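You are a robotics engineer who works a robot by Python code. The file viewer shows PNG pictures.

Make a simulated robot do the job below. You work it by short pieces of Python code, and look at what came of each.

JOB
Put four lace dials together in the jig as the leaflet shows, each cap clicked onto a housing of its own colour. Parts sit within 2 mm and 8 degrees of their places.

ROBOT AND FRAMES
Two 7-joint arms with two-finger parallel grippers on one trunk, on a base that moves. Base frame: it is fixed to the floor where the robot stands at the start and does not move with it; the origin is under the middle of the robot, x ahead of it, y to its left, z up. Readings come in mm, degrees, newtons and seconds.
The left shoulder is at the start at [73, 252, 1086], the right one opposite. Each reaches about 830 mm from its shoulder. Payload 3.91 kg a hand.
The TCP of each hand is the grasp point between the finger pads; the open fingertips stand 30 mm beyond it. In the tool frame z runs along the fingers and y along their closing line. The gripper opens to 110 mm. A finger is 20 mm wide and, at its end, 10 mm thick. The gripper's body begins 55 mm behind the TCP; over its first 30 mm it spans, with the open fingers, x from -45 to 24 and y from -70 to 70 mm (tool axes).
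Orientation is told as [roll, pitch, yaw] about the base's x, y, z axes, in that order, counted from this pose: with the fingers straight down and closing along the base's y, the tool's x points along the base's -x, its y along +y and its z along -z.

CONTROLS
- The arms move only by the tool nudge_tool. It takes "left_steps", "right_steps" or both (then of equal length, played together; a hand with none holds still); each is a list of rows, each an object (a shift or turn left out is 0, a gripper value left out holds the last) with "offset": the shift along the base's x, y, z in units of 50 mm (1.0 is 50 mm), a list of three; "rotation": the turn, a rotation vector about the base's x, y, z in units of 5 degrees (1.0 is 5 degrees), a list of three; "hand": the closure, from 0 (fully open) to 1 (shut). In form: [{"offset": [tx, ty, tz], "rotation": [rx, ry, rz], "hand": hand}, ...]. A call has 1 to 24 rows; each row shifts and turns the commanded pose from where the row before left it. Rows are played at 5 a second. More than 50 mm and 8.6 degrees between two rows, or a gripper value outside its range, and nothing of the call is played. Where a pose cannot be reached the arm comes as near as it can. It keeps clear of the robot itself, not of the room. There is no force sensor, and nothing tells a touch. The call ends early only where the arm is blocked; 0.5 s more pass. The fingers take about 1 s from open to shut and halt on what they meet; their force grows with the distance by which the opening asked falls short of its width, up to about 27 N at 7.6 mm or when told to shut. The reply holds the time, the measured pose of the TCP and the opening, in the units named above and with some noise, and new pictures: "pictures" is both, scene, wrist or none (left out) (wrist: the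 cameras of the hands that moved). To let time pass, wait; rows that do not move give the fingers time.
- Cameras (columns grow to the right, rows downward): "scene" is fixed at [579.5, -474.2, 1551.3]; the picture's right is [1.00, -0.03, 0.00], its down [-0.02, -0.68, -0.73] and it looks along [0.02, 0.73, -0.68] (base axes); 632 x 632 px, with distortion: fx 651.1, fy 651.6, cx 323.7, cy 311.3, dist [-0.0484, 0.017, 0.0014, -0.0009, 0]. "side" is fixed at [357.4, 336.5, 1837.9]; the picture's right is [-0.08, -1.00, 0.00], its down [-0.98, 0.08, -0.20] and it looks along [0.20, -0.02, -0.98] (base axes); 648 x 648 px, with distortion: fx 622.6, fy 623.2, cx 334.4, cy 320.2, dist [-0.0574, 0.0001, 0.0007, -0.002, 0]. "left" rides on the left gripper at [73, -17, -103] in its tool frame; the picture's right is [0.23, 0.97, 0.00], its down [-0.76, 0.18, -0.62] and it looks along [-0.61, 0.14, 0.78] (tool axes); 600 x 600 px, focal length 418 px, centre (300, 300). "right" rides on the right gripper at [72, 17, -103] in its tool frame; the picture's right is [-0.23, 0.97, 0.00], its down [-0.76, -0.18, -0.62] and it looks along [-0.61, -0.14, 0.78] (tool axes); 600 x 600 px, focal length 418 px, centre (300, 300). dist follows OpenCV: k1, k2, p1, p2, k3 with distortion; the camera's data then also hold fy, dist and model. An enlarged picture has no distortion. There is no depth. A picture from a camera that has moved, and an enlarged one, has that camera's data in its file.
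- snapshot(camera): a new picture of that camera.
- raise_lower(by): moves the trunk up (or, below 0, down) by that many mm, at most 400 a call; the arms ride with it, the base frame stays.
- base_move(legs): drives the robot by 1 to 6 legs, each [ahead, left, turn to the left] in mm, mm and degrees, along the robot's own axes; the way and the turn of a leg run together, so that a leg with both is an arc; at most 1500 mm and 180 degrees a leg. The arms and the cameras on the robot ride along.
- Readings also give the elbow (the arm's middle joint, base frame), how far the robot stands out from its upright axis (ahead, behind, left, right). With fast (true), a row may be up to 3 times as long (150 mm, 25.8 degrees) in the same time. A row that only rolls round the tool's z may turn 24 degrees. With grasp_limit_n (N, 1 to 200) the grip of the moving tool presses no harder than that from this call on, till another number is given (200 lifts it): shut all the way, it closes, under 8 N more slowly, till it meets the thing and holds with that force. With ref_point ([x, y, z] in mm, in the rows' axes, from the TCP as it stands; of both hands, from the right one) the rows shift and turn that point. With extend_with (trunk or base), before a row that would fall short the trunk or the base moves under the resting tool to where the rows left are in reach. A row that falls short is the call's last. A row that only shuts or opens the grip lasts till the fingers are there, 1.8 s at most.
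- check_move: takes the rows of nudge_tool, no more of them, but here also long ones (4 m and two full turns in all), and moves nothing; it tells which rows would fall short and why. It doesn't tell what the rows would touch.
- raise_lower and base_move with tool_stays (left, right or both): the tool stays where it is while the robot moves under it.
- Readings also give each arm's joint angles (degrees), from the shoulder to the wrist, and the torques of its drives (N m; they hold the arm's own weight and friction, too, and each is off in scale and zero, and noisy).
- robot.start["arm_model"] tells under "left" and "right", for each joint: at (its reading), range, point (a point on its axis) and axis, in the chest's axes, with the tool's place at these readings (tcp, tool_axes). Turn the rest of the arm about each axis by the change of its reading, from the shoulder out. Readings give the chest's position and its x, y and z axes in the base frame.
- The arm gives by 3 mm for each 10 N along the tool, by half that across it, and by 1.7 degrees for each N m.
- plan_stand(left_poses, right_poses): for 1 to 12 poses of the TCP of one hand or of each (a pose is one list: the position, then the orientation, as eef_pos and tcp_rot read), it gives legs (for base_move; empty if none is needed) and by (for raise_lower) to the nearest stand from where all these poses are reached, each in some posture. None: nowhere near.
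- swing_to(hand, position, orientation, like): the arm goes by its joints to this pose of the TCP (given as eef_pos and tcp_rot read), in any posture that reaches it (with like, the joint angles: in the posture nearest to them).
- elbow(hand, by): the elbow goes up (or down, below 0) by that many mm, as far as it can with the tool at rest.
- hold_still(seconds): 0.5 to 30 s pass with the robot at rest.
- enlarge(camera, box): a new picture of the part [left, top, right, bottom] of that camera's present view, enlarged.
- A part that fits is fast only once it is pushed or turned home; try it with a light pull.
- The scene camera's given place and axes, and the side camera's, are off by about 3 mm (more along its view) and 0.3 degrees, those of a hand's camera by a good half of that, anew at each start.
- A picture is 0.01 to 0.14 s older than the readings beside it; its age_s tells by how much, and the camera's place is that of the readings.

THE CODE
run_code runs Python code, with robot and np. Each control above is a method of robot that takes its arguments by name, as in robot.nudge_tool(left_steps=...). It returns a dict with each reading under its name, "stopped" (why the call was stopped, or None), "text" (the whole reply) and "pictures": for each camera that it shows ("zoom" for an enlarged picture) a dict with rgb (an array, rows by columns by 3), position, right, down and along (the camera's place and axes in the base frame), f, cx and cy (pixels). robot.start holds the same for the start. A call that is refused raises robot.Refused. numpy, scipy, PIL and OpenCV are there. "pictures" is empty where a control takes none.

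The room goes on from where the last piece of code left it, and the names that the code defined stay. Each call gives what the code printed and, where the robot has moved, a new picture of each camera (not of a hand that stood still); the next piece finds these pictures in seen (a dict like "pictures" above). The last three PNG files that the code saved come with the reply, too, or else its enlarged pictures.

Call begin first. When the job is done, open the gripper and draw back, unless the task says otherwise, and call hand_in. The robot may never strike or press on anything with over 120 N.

Request:
begin()

```text
The code runs in /workdir/runs/start0.
clock: 0.0
left_eef_pos: [373.3, 470.7, 1076.4]
left_tcp_rot: [0.0, 0.0, 0.0]
left_gripper_width: 110.2
left_joint angles: [36.9, 106.8, 13.7, 110.7, 113.2, -101.9, 24.3]
left_joint torques: [5.15, 13.36, 6.63, -3.35, -0.06, 0.02, 0.15]
left_elbow: [88.7, 568.8, 1192.4]
right_eef_pos: [365.0, 36.7, 1149.3]
right_tcp_rot: [0.0, 0.0, 0.1]
right_gripper_width: 110.0
right_joint angles: [140.9, 3.5, -66.1, 93.9, -66.4, 112.0, -80.6]
right_joint torques: [20.01, 1.61, 5.02, -1.58, 0.05, -0.05, 0.06]
right_elbow: [384.6, -244.6, 1214.5]
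trunk travel left (down, up): [-350.0, 164.0]
robot x, y, heading: [-0.0, -0.9, -0.0]
stands out: [451.0, 306.0, 642.0, 320.0]
chest position: [56.4, 0.0, 1095.7]
chest axes: [[0.8595, 0.0, -0.5112], [0.0, 1.0, 0.0], [0.5112, 0.0, 0.8595]]
at 0 s; pictures: scene, right, left, side
```

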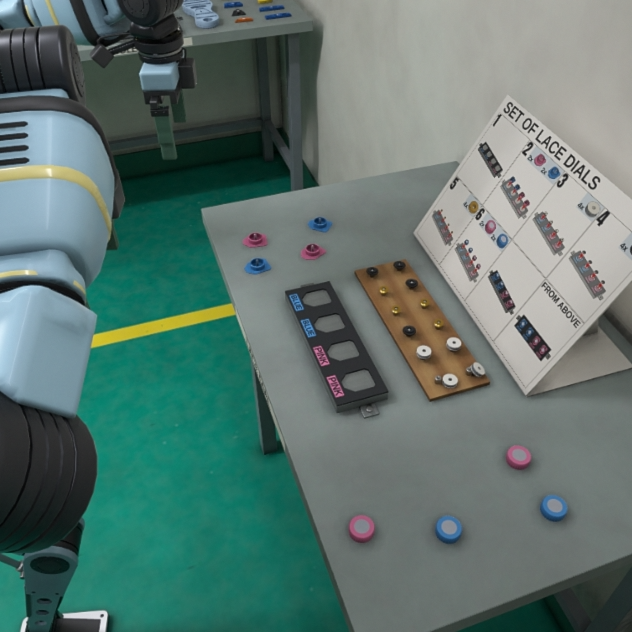

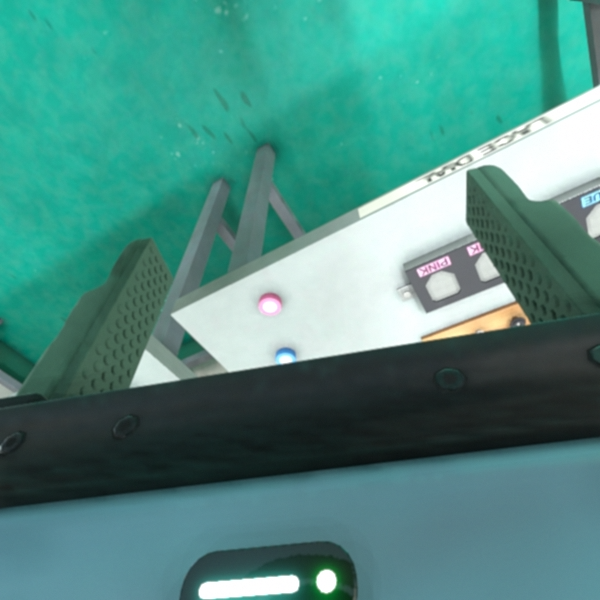

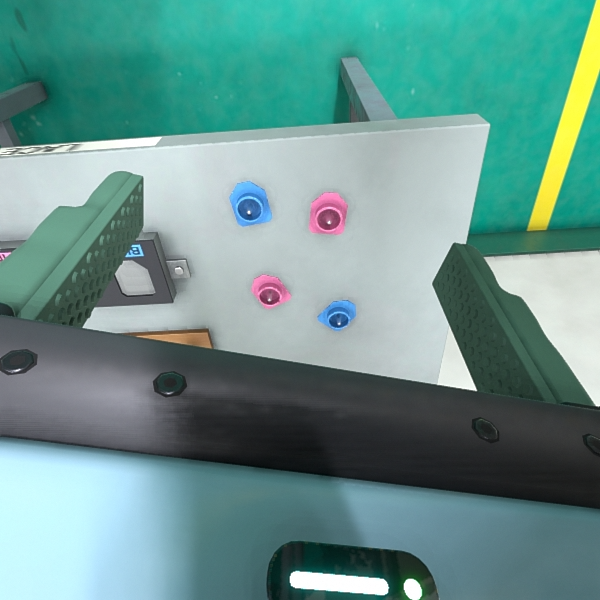

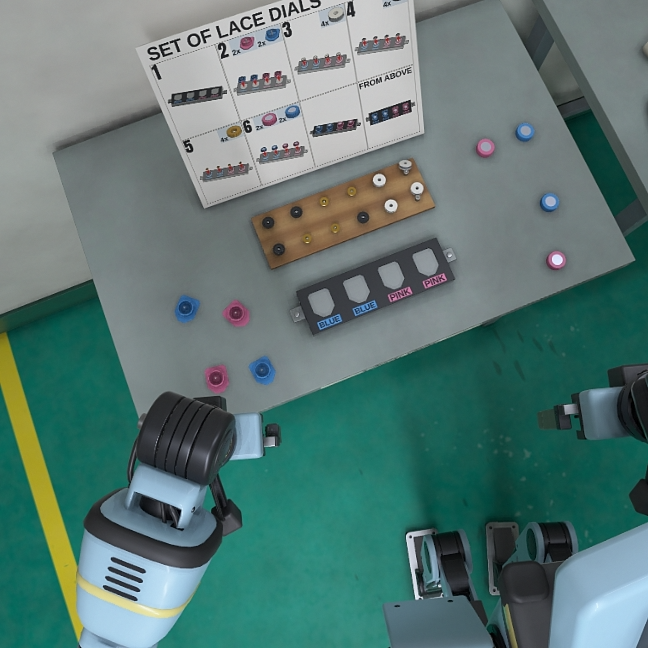

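```python
from PIL import Image
import cv2, json
print(robot.start.keys())
print(robot.start['arm_model'])
def sv(r,name,cam='zoom'):
    Image.fromarray(r['pictures'][cam]['rgb']).save(name)
r=robot.enlarge(camera='side',box=[130,0,430,215]); sv(r,'a.png')
print({k:v for k,v in r['pictures']['zoom'].items() if k!='rgb'}, r['pictures']['zoom']['rgb'].shape)
r=robot.enlarge(camera='side',box=[240,140,470,345]); sv(r,'b.png')
r=robot.enlarge(camera='scene',box=[410,90,632,400]); sv(r,'c.png')
print({k:{kk:vv for kk,vv in v.items() if kk!='rgb'} for k,v in robot.start['pictures'].items()})
```

```text
dict_keys(['stopped', 'text', 'clock', 'left_eef_pos', 'left_tcp_rot', 'left_gripper_width', 'left_joint angles', 'left_joint torques', 'left_elbow', 'right_eef_pos', 'right_tcp_rot', 'right_gripper_width', 'right_joint angles', 'right_joint torques', 'right_elbow', 'trunk travel left (down, up)', 'robot x, y, heading', 'stands out', 'chest position', 'chest axes', 'pictures', 'arm_model'])
{'left': {'at': [36.86, 106.83, 13.74, 110.69, 113.21, -101.92, 24.29], 'range': [[-66.0, 170.0], [-23.0, 147.0], [-147.0, 147.0], [2.0, 144.0], [-164.0, 164.0], [-115.0, 115.0], [-172.0, 172.0]], 'point': [[20.0, 182.0, 0.0], [20.0, 252.0, 0.0], [2.7, 347.6, 23.1], [-18.6, 568.5, 100.0], [48.3, 555.1, 176.9], [186.4, 471.0, 309.2], [214.5, 471.0, 262.0]], 'axis': [[0.0, -1.0, 0.0], [0.8001, 0.0, 0.5999], [0.1737, -0.9572, -0.2316], [0.7478, 0.2812, -0.6015], [-0.6609, 0.4024, -0.6335], [-0.3535, -0.9115, -0.2103], [-0.5112, 0.0, 0.8595]], 'slides': [False, False, False, False, False, False, False], 'tcp': [283.5, 471.0, 145.9], 'tool_axes': [[-0.8595, -0.0001, -0.5112], [-0.0001, 1.0, -0.0001], [0.5112, 0.0, -0.8595]]}, 'right': {'at': [140.94, 3.48, -66.07, 93.93, -66.44, 112.03, -80.57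], 'range': [[-66.0, 170.0], [-23.0, 147.0], [-147.0, 147.0], [2.0, 144.0], [-164.0, 164.0], [-115.0, 115.0], [-172.0, 172.0]], 'point': [[20.0, -182.0, 0.0], [20.0, -252.0, 0.0], [82.8, -258.1, 77.4], [220.9, -244.8, 266.9], [207.5, -154.9, 314.8], [140.2, 36.1, 365.9], [168.3, 36.1, 318.7]], 'axis': [[0.0, -1.0, 0.0], [0.7764, 0.0, -0.6302], [0.629, -0.0607, 0.775], [-0.7252, -0.4048, 0.5569], [-0.3223, 0.9144, 0.2449], [-0.8476, -0.1636, -0.5048], [0.5117, 0.0003, -0.8592]], 'slides': [False, False, False, False, False, False, False], 'tcp': [237.4, 36.2, 202.7], 'tool_axes': [[-0.8592, 0.0002, -0.5117], [0.0, 1.0, 0.0003], [0.5117, 0.0003, -0.8592]]}}
{'position': array([ 357.4,  336.5, 1837.9]), 'right': array([-0.0818, -0.9967,  0.    ]), 'down': array([-0.977 ,  0.0802, -0.1978]), 'along': array([ 0.1971, -0.0162, -0.9802]), 'f': 1317.6, 'cx': 440.9, 'cy': 736.1, 'age_s': 0.08} (648, 648, 3)
{'scene': {'position': array([ 579.5, -474.2, 1551.3]), 'right': array([ 0.9995, -0.0329,  0.    ]), 'down': array([-0.0224, -0.6792, -0.7336]), 'along': array([ 0.0242,  0.7332, -0.6796]), 'f': 651.1, 'cx': 323.7, 'cy': 311.3, 'fy': 651.6, 'dist': array([-0.0484,  0.017 ,  0.0014, -0.0009,  0.    ]), 'model': 'radial', 'age_s': 0.129}, 'right': {'position': array([ 291.2,   52.3, 1251.3]), 'right': array([ 2.276e-01,  9.738e-01, -4.000e-04]), 'down': array([ 0.7604, -0.1774,  0.6247]), 'along': array([ 0.6082, -0.1425, -0.7808]), 'f': 417.7, 'cx': 300.0, 'cy': 300.0, 'age_s': 0.03}, 'left': {'position': array([ 301.7,  455.1, 1179.6]), 'right': array([-2.283e-01,  9.736e-01,  1.000e-04]), 'down': array([0.7613, 0.1786, 0.6234]), 'along': array([ 0.6068,  0.1424, -0.782 ]), 'f': 417.7, 'cx': 300.0, 'cy': 300.0, 'age_s': 0.033}, 'side': {'position': array([ 357.4,  336.5, 1837.9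]), 'right': array([-0.0818, -0.9967,  0.    ]), 'down': array([-0.977 ,  0.0802, -0.1978]), 'along': array([ 0.1971, -0.0162, -0.9802]), 'f': 622.6, 'cx': 334.4, 'cy': 320.2, 'fy': 623.2, 'dist': array([-0.0574,  0.0001,  0.0007, -0.002 ,  0.    ]), 'model': 'radial', 'age_s': 0.08}}
at 0 s; pictures: a.png, b.png, c.png
```

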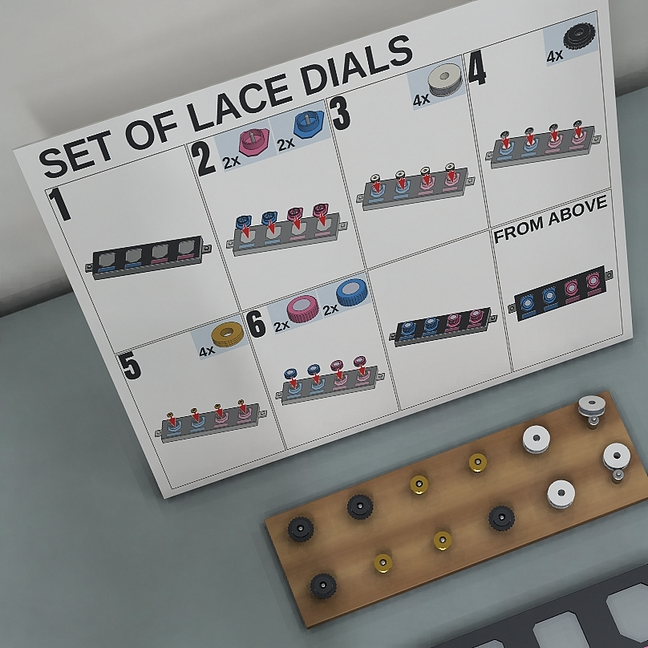

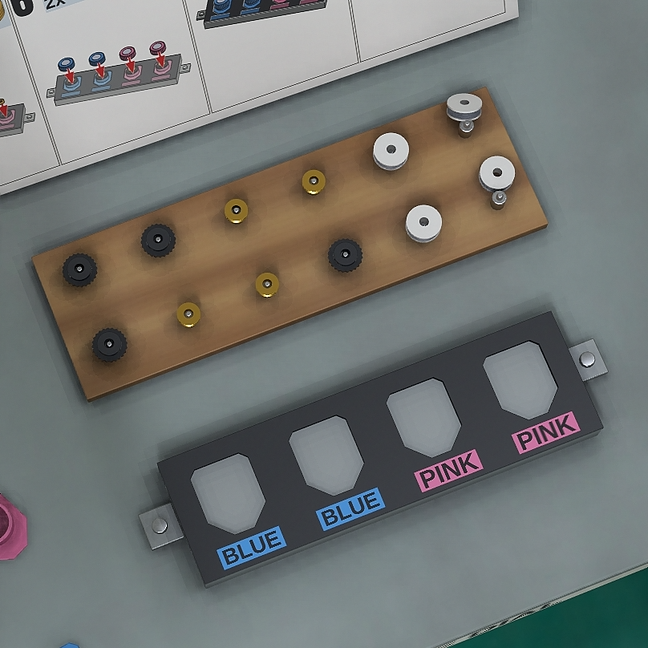

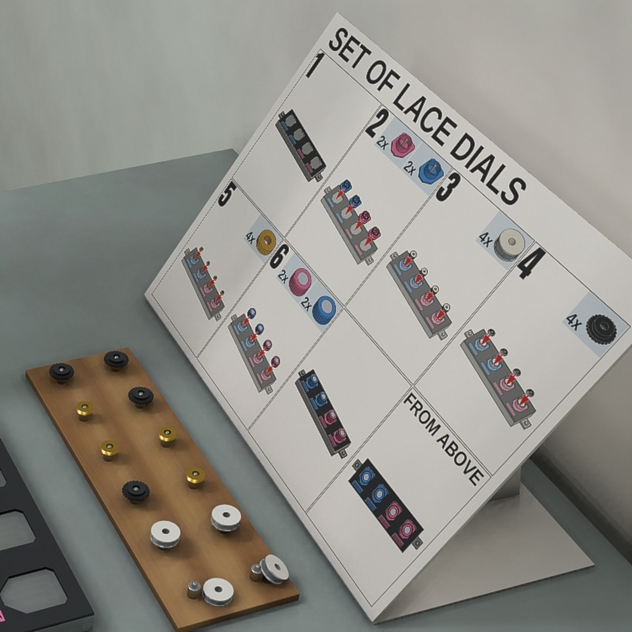

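```python
r=robot.enlarge(camera='side',box=[210,10,325,125]); sv(r,'a.png')
r=robot.enlarge(camera='side',box=[310,0,425,115]); sv(r,'b.png')
r=robot.enlarge(camera='side',box=[190,95,305,210]); sv(r,'c.png')
```

```text
at 0 s; pictures: a.png, b.png, c.png
```

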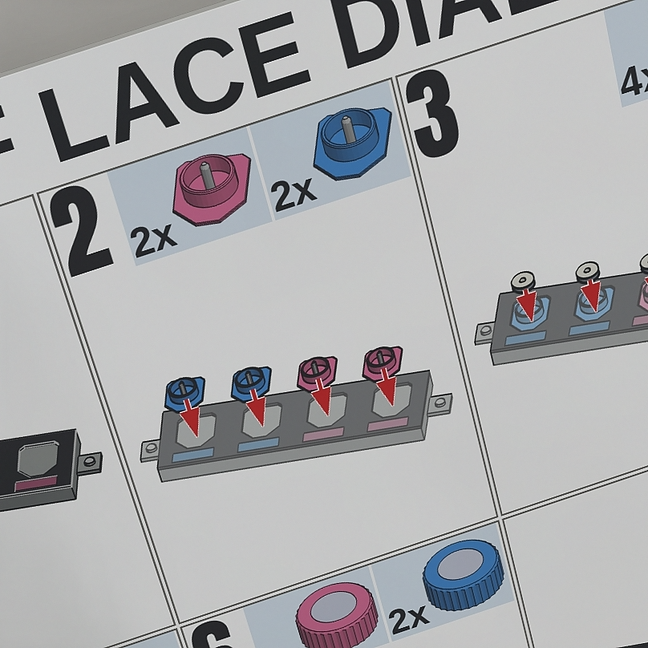

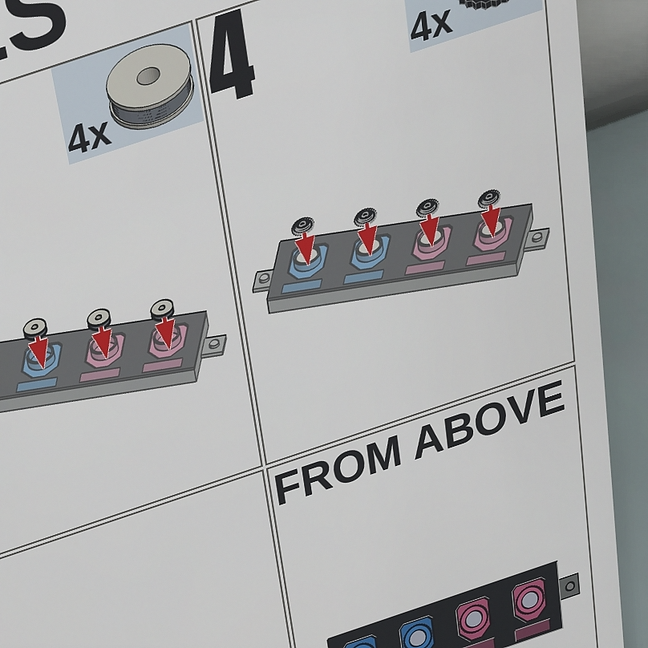

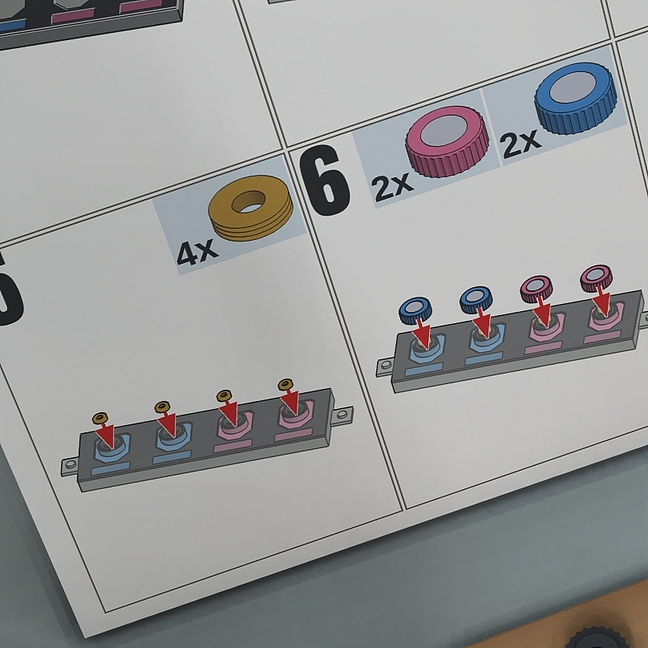

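```python
r=robot.enlarge(camera='side',box=[305,60,425,180]); sv(r,'a.png')
r=robot.enlarge(camera='side',box=[345,140,445,240]); sv(r,'b.png')
r=robot.enlarge(camera='scene',box=[400,315,500,415]); sv(r,'c.png')
```

```text
at 0 s; pictures: a.png, b.png, c.png
```

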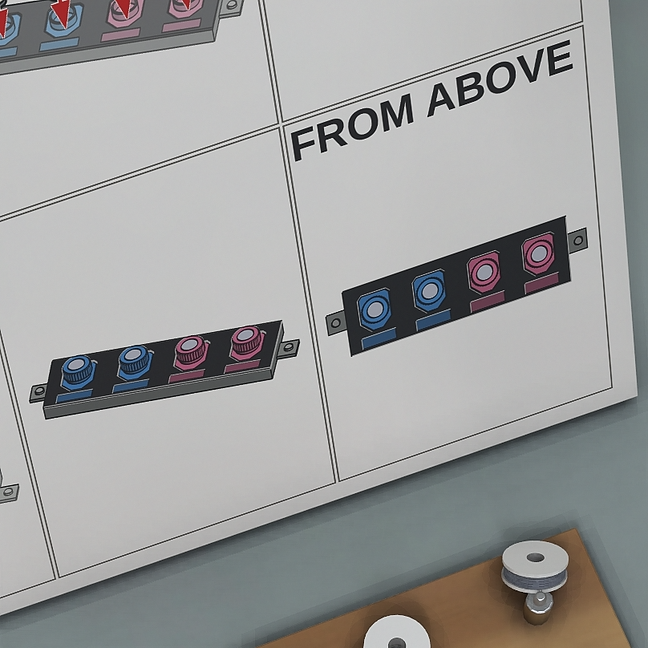

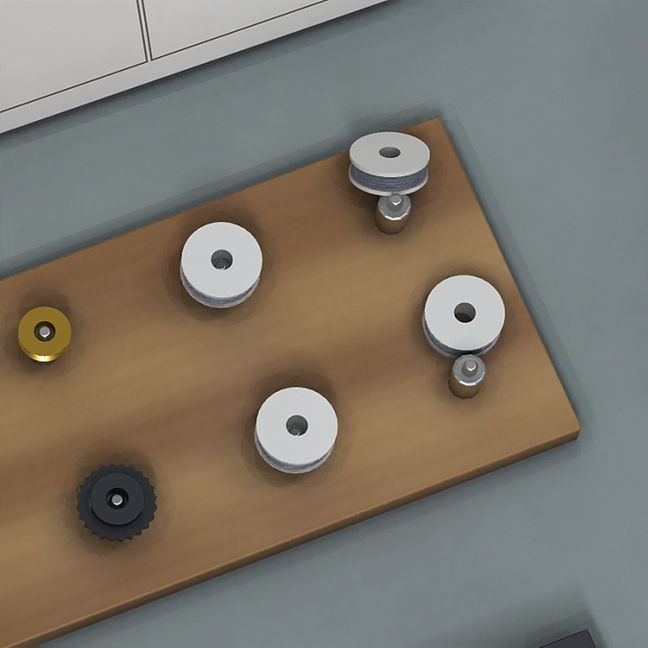

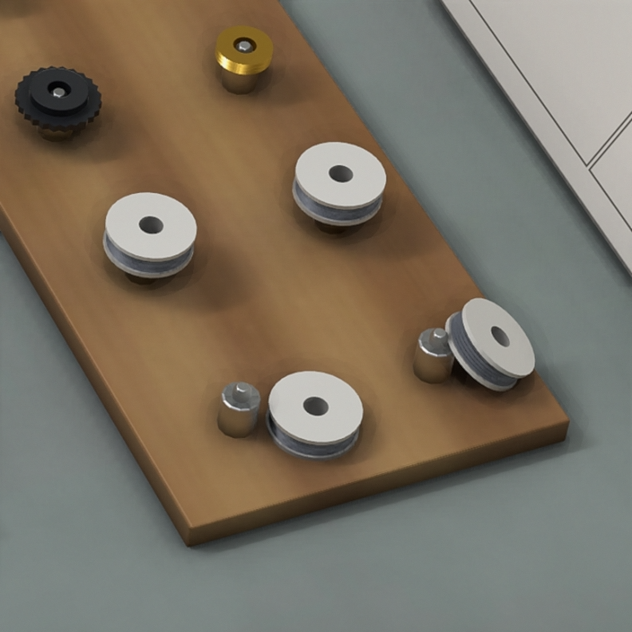

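```python
r=robot.enlarge(camera='scene',box=[235,195,340,300]); sv(r,'a.png')
r=robot.enlarge(camera='side',box=[165,285,285,405]); sv(r,'b.png')
r=robot.enlarge(camera='scene',box=[270,275,415,420]); sv(r,'c.png')
```

```text
at 0 s; pictures: a.png, b.png, c.png
```

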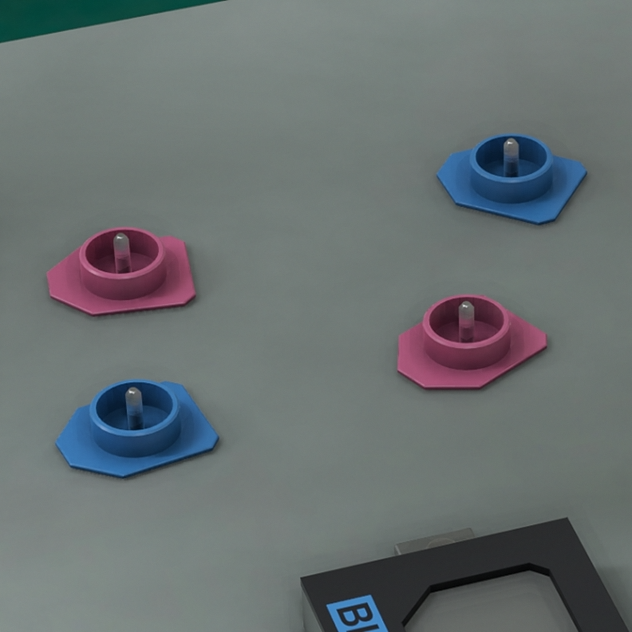

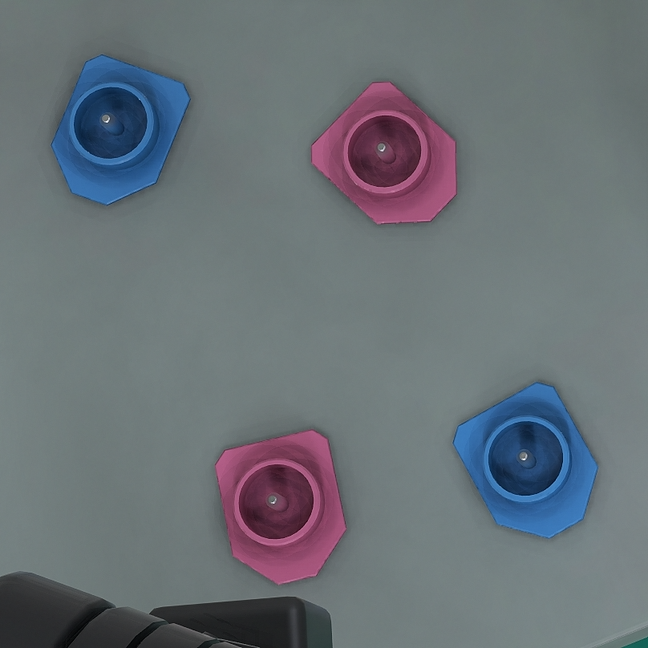

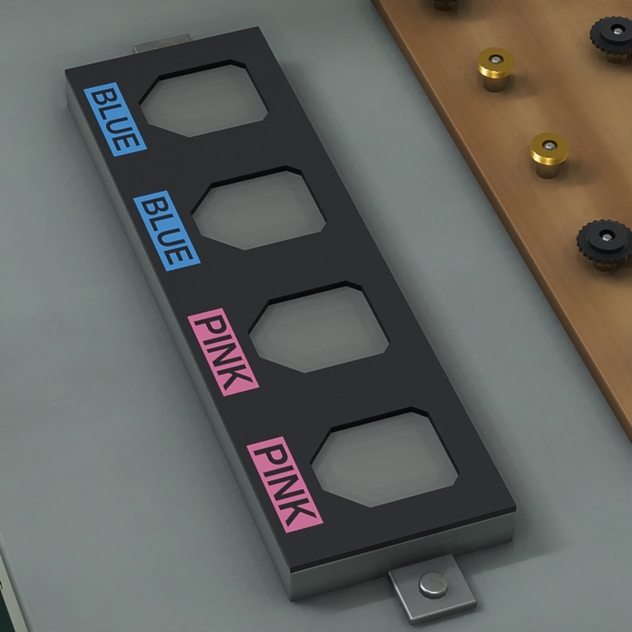

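```python
r=robot.enlarge(camera='scene',box=[480,430,585,535]); sv(r,'a.png')
r=robot.enlarge(camera='scene',box=[350,245,455,350]); sv(r,'b.png')
r=robot.enlarge(camera='left',box=[210,170,370,340]); sv(r,'c.png')
```

```text
at 0 s; pictures: a.png, b.png, c.png
```

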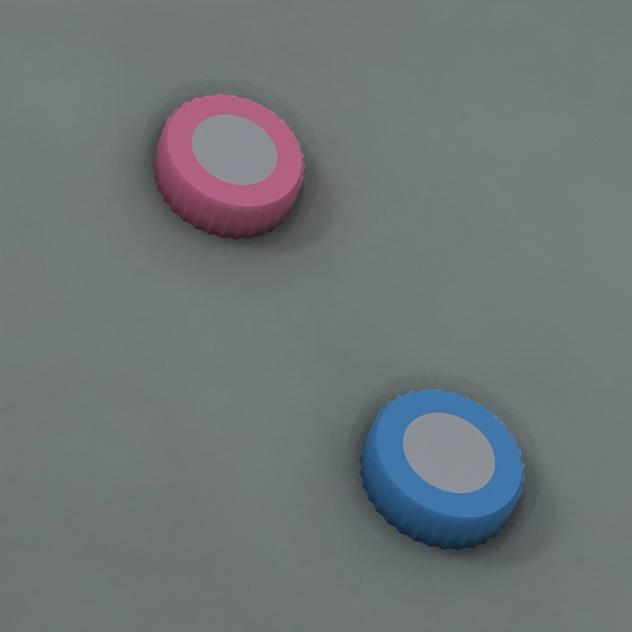

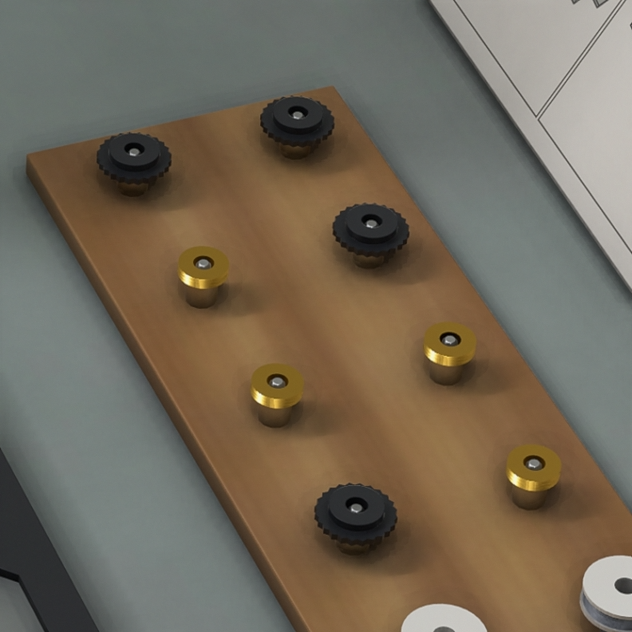

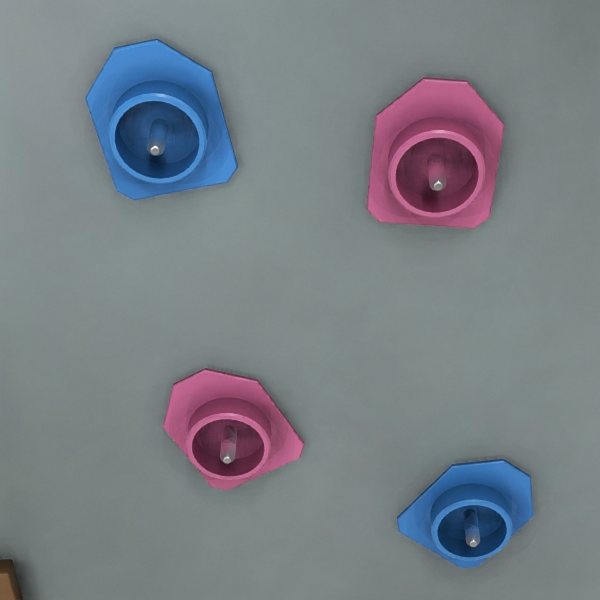

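```python
from scipy.spatial.transform import Rotation as Rot
from scipy.optimize import least_squares
np.set_printoptions(precision=2,suppress=True,linewidth=150)
def ray(c,u,v):
    fy=c.get('fy',c['f'])
    if 'dist' in c and c['dist'] is not None:
        K=np.array([[c['f'],0,c['cx']],[0,fy,c['cy']],[0,0,1.]])
        x,y=cv2.undistortPoints(np.array([[[u,v]]],float),K,np.array(c['dist'],float))[0,0]
    else:
        x,y=(u-c['cx'])/c['f'],(v-c['cy'])/fy
    d=np.array(c['along'])+x*np.array(c['right'])+y*np.array(c['down'])
    return np.array(c['position'],float),d/np.linalg.norm(d)
def onz(c,u,v,z):
    o,d=ray(c,u,v); return o+d*(z-o[2])/d[2]
def proj(c,P):
    P=np.atleast_2d(P)-np.array(c['position'])
    z=P@c['along']; x=P@c['right']/z; y=P@c['down']/z
    if 'dist' in c and c['dist'] is not None:
        k1,k2,p1,p2,k3=c['dist']; r2=x*x+y*y; s=1+k1*r2+k2*r2**2+k3*r2**3
        x,y=x*s+2*p1*x*y+p2*(r2+2*x*x), y*s+p1*(r2+2*y*y)+2*p2*x*y
    return np.stack([c['cx']+c['f']*x,c['cy']+c.get('fy',c['f'])*y],-1)
def tri(*obs):
    A=np.zeros((3,3));b=np.zeros(3);rs=[]
    for c,u,v in obs:
        o,d=ray(c,u,v);M=np.eye(3)-np.outer(d,d);A+=M;b+=M@o;rs.append((o,M))
    p=np.linalg.solve(A,b)
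    return p,np.array([np.linalg.norm(M@(p-o)) for o,M in rs])
def Z(cam,box,name=None):
    c=robot.enlarge(camera=cam,box=[int(x) for x in box])['pictures']['zoom']
    if name: Image.fromarray(c['rgb']).save(name)
    return c
c1=Z('scene',[235,195,340,300]); c2=Z('side',[165,285,285,405])
for n,a,b in [('B far',(511,141),(106,118)),('P far',(466,305),(381,147)),('P near',(121,236),(273,500)),('B near',(134,390),(523,456))]:
    print(n,*tri((c1,*a),(c2,*b)))
print('flange corner',*tri((c1,585,165),(c2,103,55)),*tri((c1,549,343),(c2,390,82)))
c3=Z('scene',[270,275,415,420]); c4=Z('side',[240,140,470,345])
for n,a,b in [('jig FL',(259,27),(158,463)),('jig NL',(65,70),(207,584)),('jig NR',(290,568),(603,429)),('jig FR',(517,509),(551,311)),('screw',(433,583),(587,359))]:
    print(n,*tri((c3,*a),(c4,*b)))
c5=Z('scene',[400,315,500,415]); c6=Z('side',[345,140,445,240])
for n,a,b in [('sp1',(151,225),(297,425)),('sp2',(341,174),(222,260)),('sp flat',(316,406),(465,312)),('sp tilt',(500,337),(390,152)),('peg n',(240,387),(471,365)),('peg f',(439,332),(397,200)),('board',(189,529),(580,429)),('board',(569,421),(440,118)),('ratchet',(59,91),(117,499)),('washer',(245,45),(45,331))]:
    print(n,*tri((c5,*a),(c6,*b)))
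S=robot.start['pictures']
for n,a,b in [('cap P near',(362,526),(557,260)),('cap B near',(449,527),(550,202)),('cap P far',(519,455),(486,147)),('cap B far',(555,506),(526,131))]:
    print(n,*tri((S['scene'],*a),(S['side'],*b)))
for n,a,b in [('leaf TL',(507,96),(136,47)),('leaf BL',(415,234),(205,208)),('leaf BR',(527,393),(424,133)),('table',(201,208),(146,434)),('table far L',(457,162),(53,152))]:
    print(n,*tri((S['scene'],*a),(S['side'],*b)))
```

```text
B far [604.97 566.73 830.21] [1.82 1.82]
P far [589.03 482.8  828.44] [1.57 1.57]
P near [482.39 520.64 829.51] [1.42 1.42]
B near [489.61 444.76 828.25] [1.33 1.33]
flange corner [628.65 569.83 818.  ] [2.18 2.18] [613.67 481.13 814.2 ] [2.31 2.31]
jig FL [615.87 379.8  829.34] [1.82 1.82]
jig NL [539.95 356.15 829.81] [1.52 1.52]
jig NR [615.71 111.58 825.16] [1.49 1.49]
jig FR [692.37 134.16 824.96] [1.51 1.51]
screw [663.4  113.34 813.35] [1.25 1.25]
sp1 [753.39 206.63 833.24] [1.7 1.7]
sp2 [802.28 222.07 833.33] [2.01 2.01]
sp flat [786.16 156.51 822.84] [1.74 1.74]
sp tilt [832.35 172.64 827.39] [1.86 1.86]
peg n [767.9  157.66 829.13] [1.41 1.41]
peg f [817.27 172.6  829.7 ] [1.95 1.95]
board [752.94 127.49 814.42] [1.35 1.35]
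board [847.01 155.9  815.66] [2.08 2.08]
ratchet [737.59 256.31 830.62] [1.78 1.78]
washer [786.97 271.28 830.65] [1.98 1.98]
cap P near [638.38 -71.4  817.07] [1.62 1.62]
cap B near [745.13 -76.36 816.28] [1.78 1.78]
cap P far [856.89  23.36 818.42] [1.88 1.88]
cap B far [883.58 -54.14 817.83] [2.08 2.08]
leaf TL [ 924.72  568.57 1073.59] [1.87 1.87]
leaf BL [783.92 528.75 815.7 ] [3.33 3.33]
leaf BR [894.98 130.9  816.55] [3.37 3.37]
table [384.82 633.89 819.91] [15.84 15.84]
table far L [916.73 800.58 812.87] [2.74 2.74]
at 0 s; pictures: 020_zoom.png, 021_zoom.png, 022_zoom.png
```

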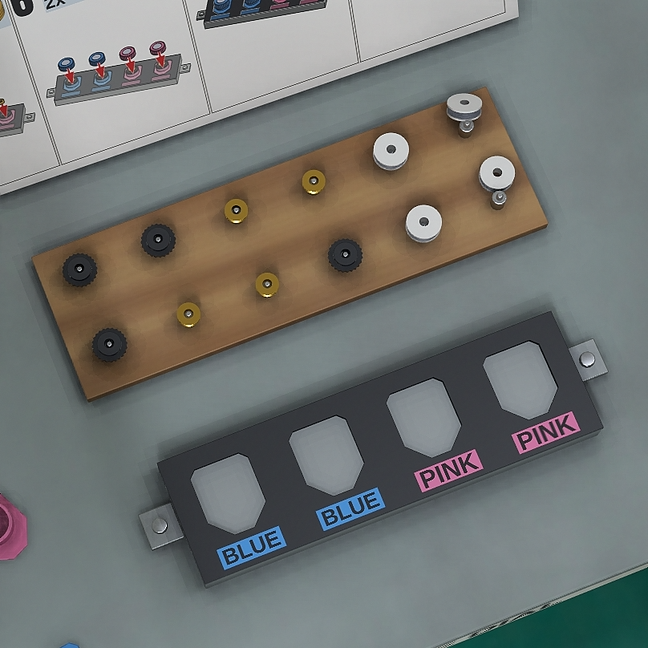

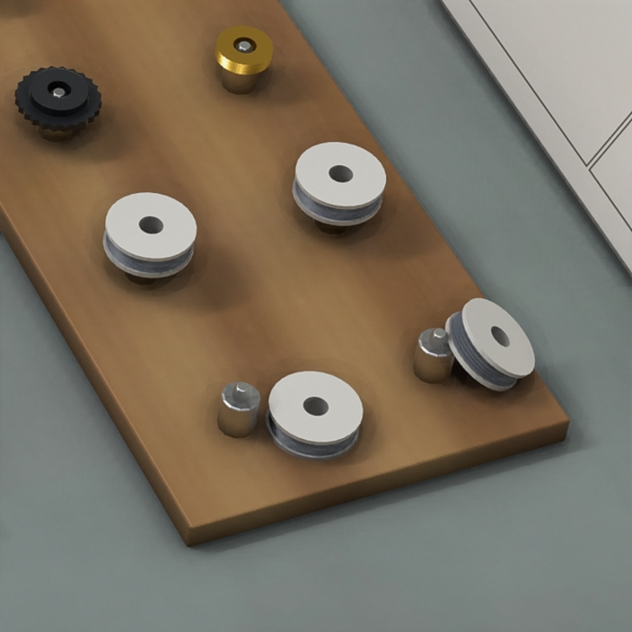

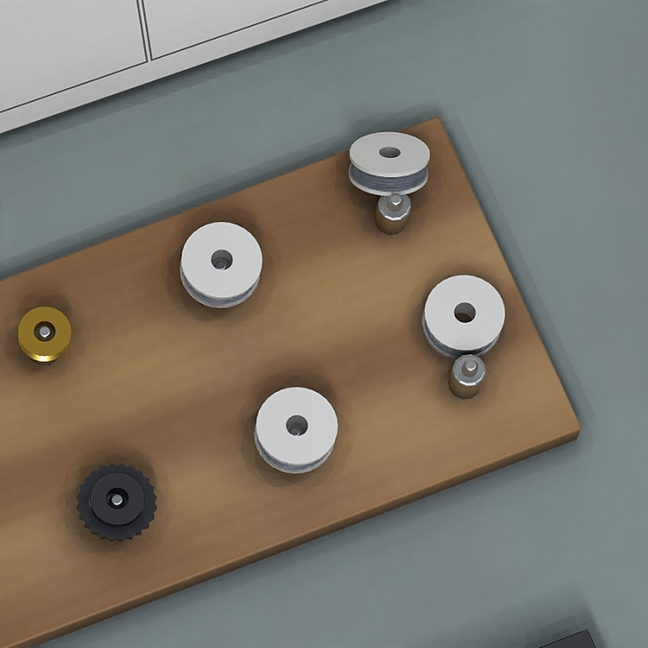

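```python
TH=np.radians(17.3); U=np.array([np.cos(TH),np.sin(TH),0]); V=np.array([-np.sin(TH),np.cos(TH),0]); EZ=np.array([0,0,1.])
def uv(p): p=np.asarray(p); return np.array([p@U,p@V,p[2]])
def xy(u,v,z): return u*U+v*V+z*EZ
for n,p in [('near R',(634,261)),('near mid',(262,411)),('far L',(53,152)),('far R',(500,3)),('other table',(547,3)),('other table',(647,205))]:
    print(n,uv(onz(S['side'],*p,810)))
for p in [(408,532),(435,530),(488,523),(516,522)]: print('foot',onz(S['side'],*p,20))
poses=[list(xy(u,v,z))+[0,0,17.3] for u,v,z in [(746,361,850),(600,279,850),(665,143,850),(665,-40,850),(832,-78,850),(832,170,850),(828,-314,850),(588,-258,850)]]
print(robot.plan_stand(left_poses=poses)['text'])
print(robot.plan_stand(left_poses=poses[:6])['text'])
print(robot.check_move(right_steps=[{'offset':[0,-6,0]},{'offset':[-2,-2,-2]}])['text'])
```

```text
near R [ 535.32 -387.93  810.  ]
near mid [537.42 304.01 810.  ]
far L [1112.    492.72  810.  ]
far R [1090.89 -391.84  810.  ]
other table [1058.59 -478.08  810.  ]
other table [ 618.92 -459.54  810.  ]
foot [102.15 149.62  20.  ]
foot [100.82  73.25  20.  ]
foot [106.17 -78.55  20.  ]
foot [ 101.47 -158.49   20.  ]
legs: [[300.0, -150.0, 0.0]]
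by: 0.0
legs: [[225.0, -75.0, 0.0]]
by: 0.0
every row is in reach
at 0 s; pictures: scene, side
```

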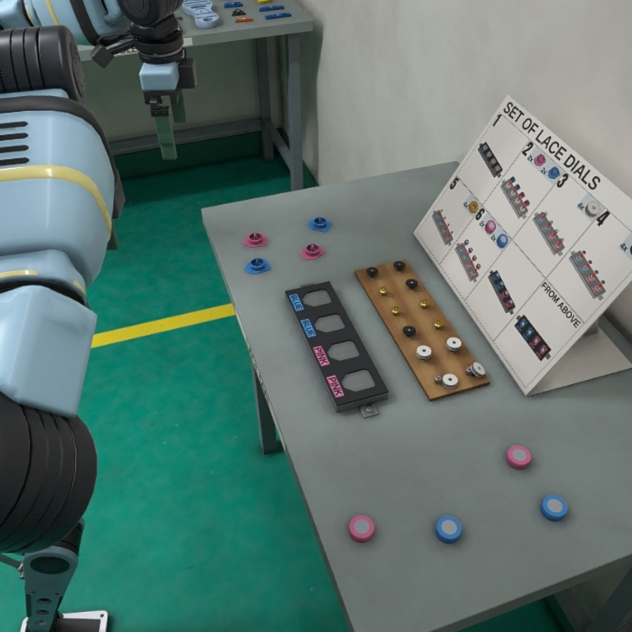

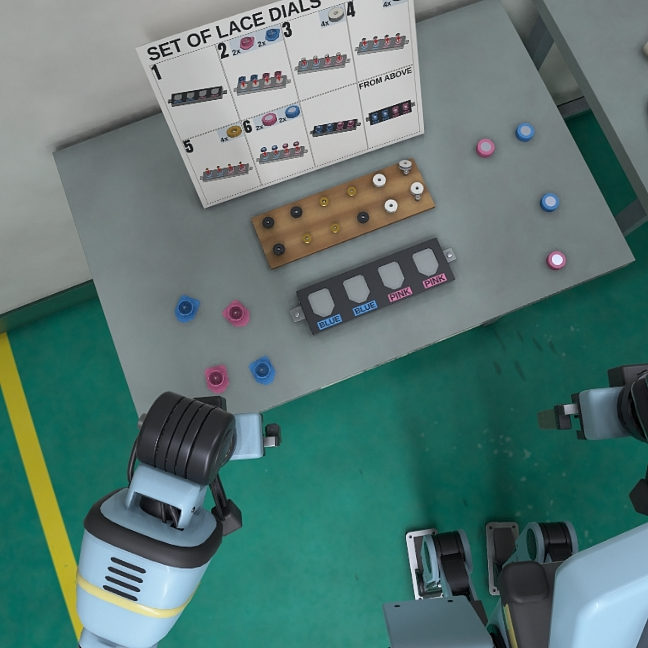

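```python
import pickle
def box_at(camdata,P,s):
    u,v=proj(camdata,P)[0]; W=camdata['rgb'].shape[1]
    l=int(np.clip(round(u-s/2),0,W-s)); t=int(np.clip(round(v-s/2),0,W-s))
    return [l,t,l+s,t+s]
REF={}
for nm,p in [('h',xy(670,320,820)),('j0',xy(665,145,825)),('j1',xy(665,82,825)),('j2',xy(665,20,825)),('j3',xy(665,-42,825)),('b0',xy(805,155,825)),('b1',xy(805,50,825)),('b2',xy(805,-50,825))]:
    for cam in ['scene','side']:
        REF[nm,cam]=Z(cam,box_at(S[cam],p,120 if nm=='h' else 104))
R0=np.diag([-1.,1,-1])
def Rrpy(rpy): return Rot.from_euler('xyz',rpy,degrees=True).as_matrix()@R0
def rpyR(R): return Rot.from_matrix(R@R0.T).as_euler('xyz',degrees=True)
LAST=robot.start
def upd(r):
    global LAST
    LAST=r; return r
def pose(h='left',r=None):
    r=r or LAST
    return np.array(r[h+'_eef_pos'],float),Rrpy(r[h+'_tcp_rot'])
r=upd(robot.nudge_tool(right_steps=[{'offset':[0,-0.7,0]}]*8+[{'offset':[-0.3,-0.35,-0.25]}]*8))
print(r['text'])
Image.fromarray(REF['j0','side']['rgb']).save('a.png')
```

```text
clock: 3.7
left_eef_pos: [373.2, 470.7, 1076.5]
left_tcp_rot: [0.0, 0.0, 0.0]
left_gripper_width: 110.2
left_joint angles: [36.8, 106.7, 13.6, 110.8, 113.1, -101.8, 24.3]
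left_joint torques: [4.82, 14.13, 6.61, -3.37, -0.09, 0.06, 0.15]
left_elbow: [92.2, 570.8, 1190.3]
right_eef_pos: [243.6, -385.6, 1049.3]
right_tcp_rot: [0.1, -0.1, 0.1]
right_gripper_width: 110.0
right_joint angles: [136.6, 96.9, -65.8, 142.4, -57.4, 114.6, -127.6]
right_joint torques: [4.06, -2.85, 3.37, -2.39, -0.02, 0.07, 0.15]
right_elbow: [60.2, -585.8, 1094.7]
right joints allow a turn about the tool's z of: [300.0, -40.0]
trunk travel left (down, up): [-350.0, 164.0]
robot x, y, heading: [-0.0, -0.9, -0.0]
stands out: [423.0, 306.0, 642.0, 656.0]
chest position: [56.0, 1.3, 1097.8]
chest axes: [[0.8604, 0.0001, -0.5096], [-0.0001, 1.0, 0.0], [0.5096, 0.0, 0.8604]]
at 4 s; pictures: scene, right, side, a.png
```

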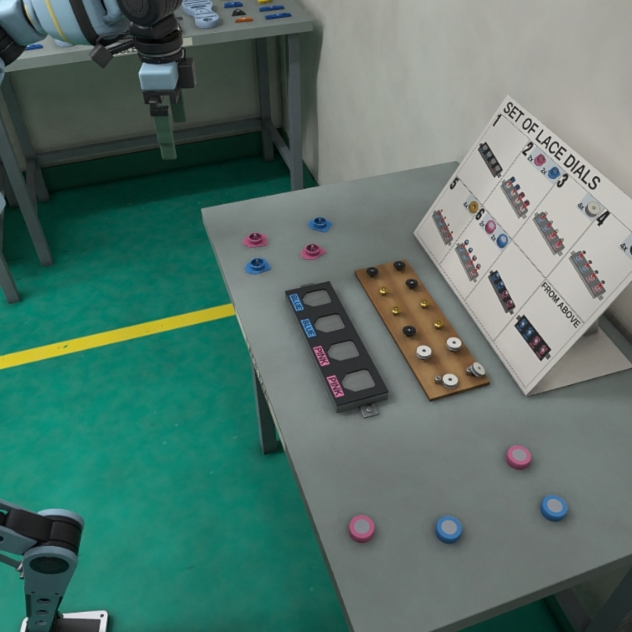

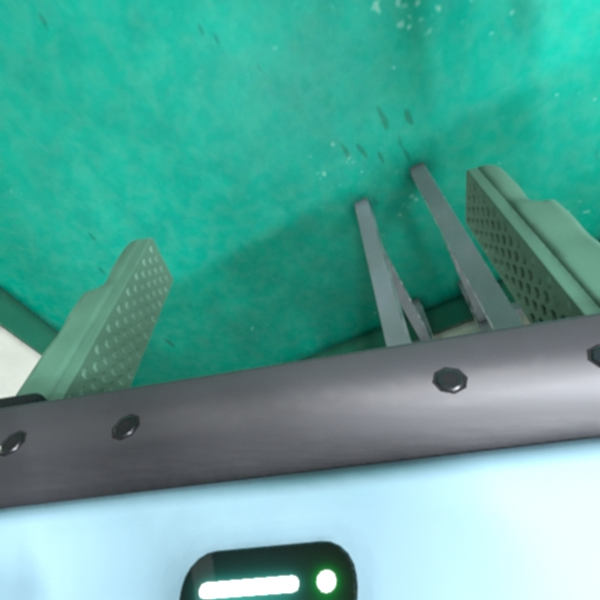

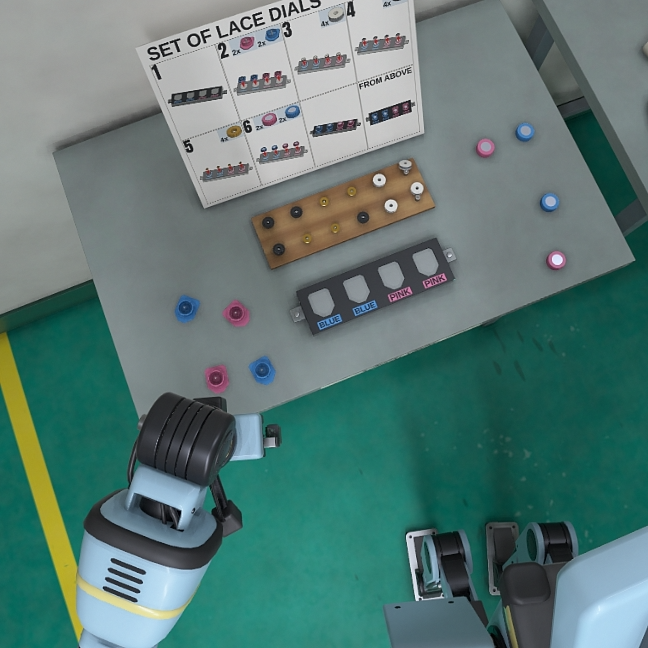

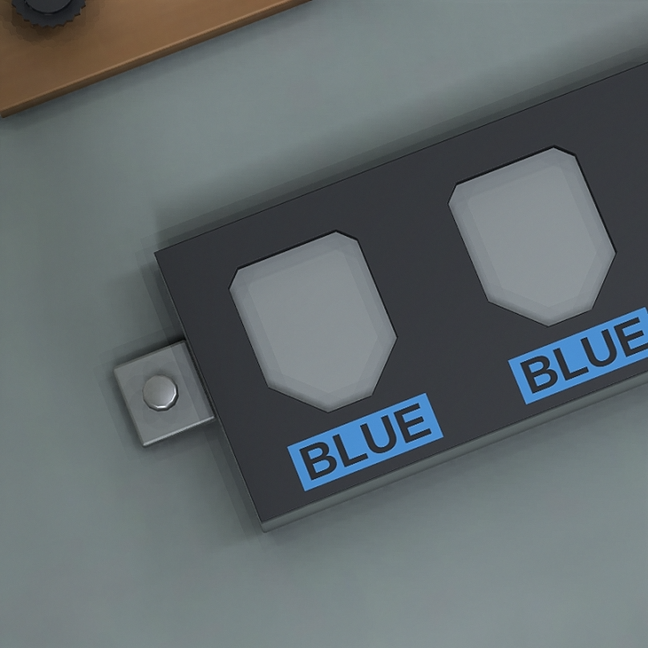

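```python
r=upd(robot.base_move(legs=[[0,0,17.3],[240,-170,0]]))
print(r['text'])
```

```text
clock: 7.1
left_eef_pos: [497.7, 469.3, 1076.9]
left_tcp_rot: [-0.1, 0.1, 17.1]
left_gripper_width: 110.2
left_joint angles: [36.7, 106.7, 13.6, 110.8, 113.1, -101.8, 24.3]
left_joint torques: [5.0, 13.68, 6.58, -3.36, -0.07, 0.03, 0.15]
left_elbow: [195.5, 479.8, 1192.1]
right_eef_pos: [623.9, -387.6, 1049.1]
right_tcp_rot: [-0.1, 0.0, 17.1]
right_gripper_width: 110.0
right_joint angles: [136.6, 96.7, -65.8, 142.5, -57.4, 114.6, -127.3]
right_joint torques: [4.82, -2.22, 3.69, -2.24, 0.02, -0.04, 0.06]
right_elbow: [502.7, -630.8, 1094.4]
trunk travel left (down, up): [-352.0, 163.0]
robot x, y, heading: [281.2, -87.5, 17.0]
stands out: [424.0, 306.0, 642.0, 656.0]
chest position: [331.3, -74.2, 1096.4]
chest axes: [[0.822, 0.2536, -0.51], [-0.2946, 0.9556, 0.0003], [0.4874, 0.15, 0.8602]]
at 7 s; pictures: scene, right, left, side
```

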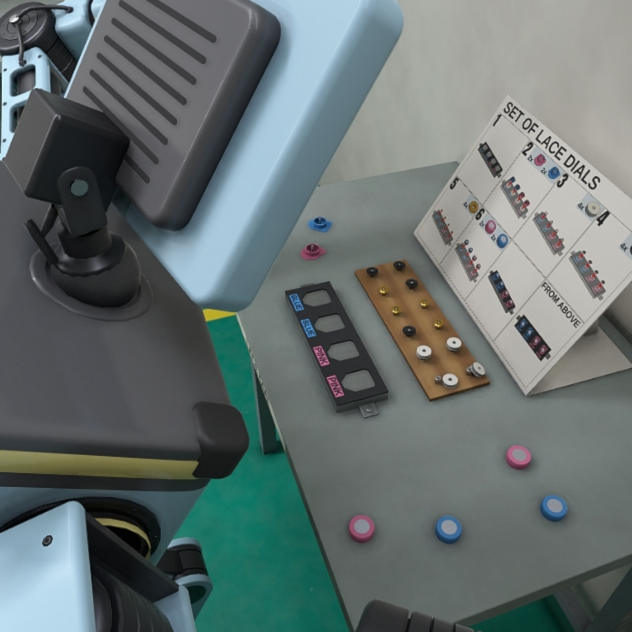

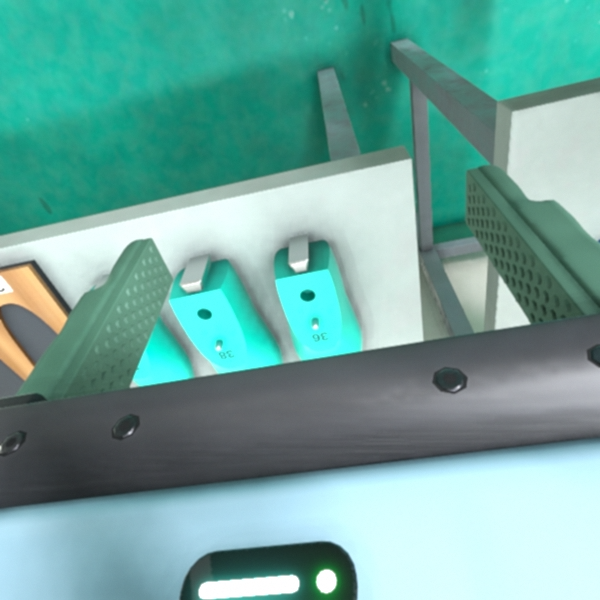

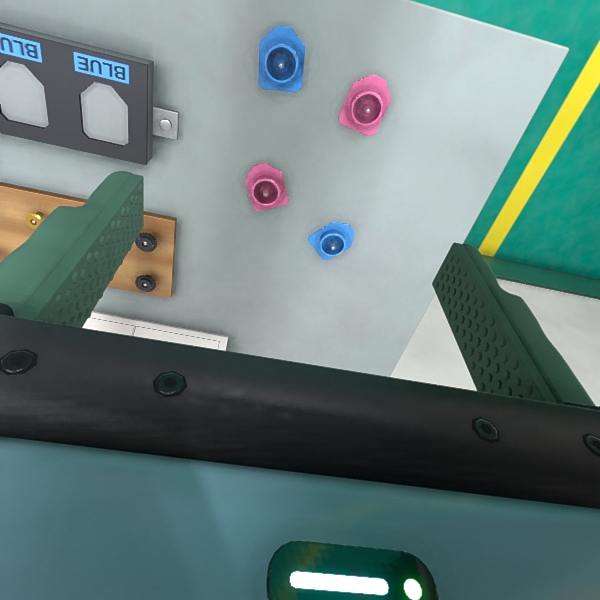

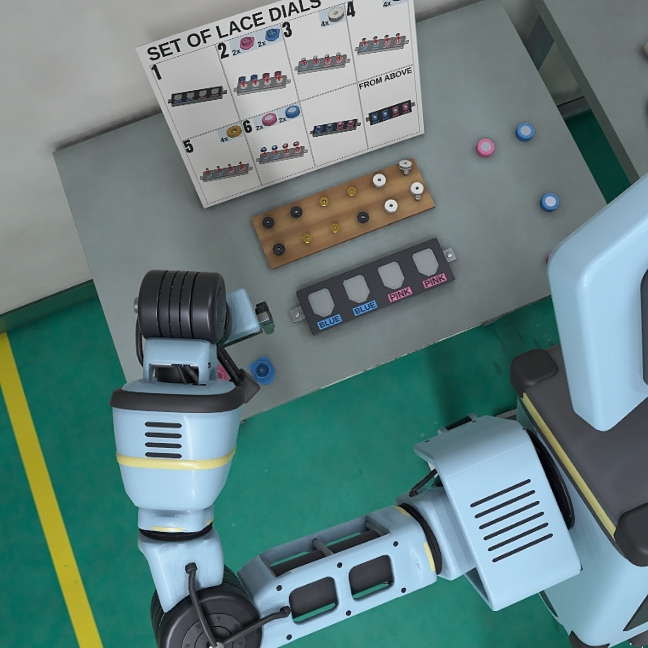

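```python
def rows_for(p0,Ra,p1,Rb,step=30,astep=7,hand=None,nmin=1):
    dp=np.asarray(p1,float)-p0; rv=np.degrees(Rot.from_matrix(Rb@Ra.T).as_rotvec())
    n=int(max(nmin,np.ceil(np.linalg.norm(dp)/step),np.ceil(np.linalg.norm(rv)/astep)))
    rows=[]
    for i in range(n):
        d={'offset':[float(x) for x in dp/n/50],'rotation':[float(x) for x in rv/n/5]}
        if hand is not None: d['hand']=float(hand)
        rows.append(d)
    return rows
def Ryaw(a): return Rrpy([0,0,a])
def play(rows,**kw):
    for i in range(0,len(rows),24):
        r=upd(robot.nudge_tool(left_steps=rows[i:i+24],**kw))
        if r['stopped']: print('STOPPED',r['stopped']); break
    return r
p0,Ra=pose()
tgt=xy(640,320,930)
r=play(rows_for(p0,Ra,tgt,Ryaw(17.3)))
print(r['text']); print('err',pose()[0]-tgt)
L=[]
for i in range(10):
    s=robot.snapshot(camera='left'); c=s['pictures']['left']
    L.append(np.r_[c['position'],np.degrees(c['along'])])
print(s['text'], s.keys())
print(np.array(L))
```

```text
clock: 8.8
left_eef_pos: [514.9, 495.6, 930.4]
left_tcp_rot: [-0.1, 0.2, 17.1]
left_gripper_width: 110.2
left_joint angles: [27.0, 96.4, 4.6, 112.6, 96.3, -88.4, 22.9]
left_joint torques: [6.53, 13.83, 7.08, -1.6, -0.15, -0.06, 0.19]
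left_elbow: [207.7, 501.0, 1126.9]
right_eef_pos: [623.8, -387.5, 1049.4]
right_tcp_rot: [-0.1, 0.0, 17.1]
right_gripper_width: 110.0
right_joint angles: [136.6, 96.7, -65.8, 142.5, -57.3, 114.6, -127.3]
right_joint torques: [4.37, -2.62, 3.6, -2.31, -0.02, 0.01, 0.1]
right_elbow: [509.6, -631.2, 1094.1]
left joints allow a turn about the tool's z of: [190.0, -150.0]
trunk travel left (down, up): [-352.0, 163.0]
robot x, y, heading: [281.5, -87.5, 17.0]
stands out: [448.0, 306.0, 650.0, 656.0]
chest position: [331.2, -74.0, 1096.4]
chest axes: [[0.8222, 0.2535, -0.5096], [-0.2947, 0.9556, 0.0], [0.487, 0.1501, 0.8604]]
err [-0.99 -0.24  0.4 ]
taken dict_keys(['stopped', 'text', 'taken', 'pictures'])
[[ 451.1   457.6  1033.9    30.78   17.99  -44.85]
 [ 451.1   457.6  1033.9    30.78   17.99  -44.85]
 [ 451.1   457.6  1033.9    30.78   17.99  -44.85]
 [ 451.1   457.6  1033.9    30.78   17.99  -44.85]
 [ 451.1   457.6  1033.9    30.78   17.99  -44.85]
 [ 451.1   457.6  1033.9    30.78   17.99  -44.85]
 [ 451.1   457.6  1033.9    30.78   17.99  -44.85]
 [ 451.1   457.6  1033.9    30.78   17.99  -44.85]
 [ 451.1   457.6  1033.9    30.78   17.99  -44.85]
 [ 451.1   457.6  1033.9    30.78   17.99  -44.85]]
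at 9 s; pictures: scene, left, side
```

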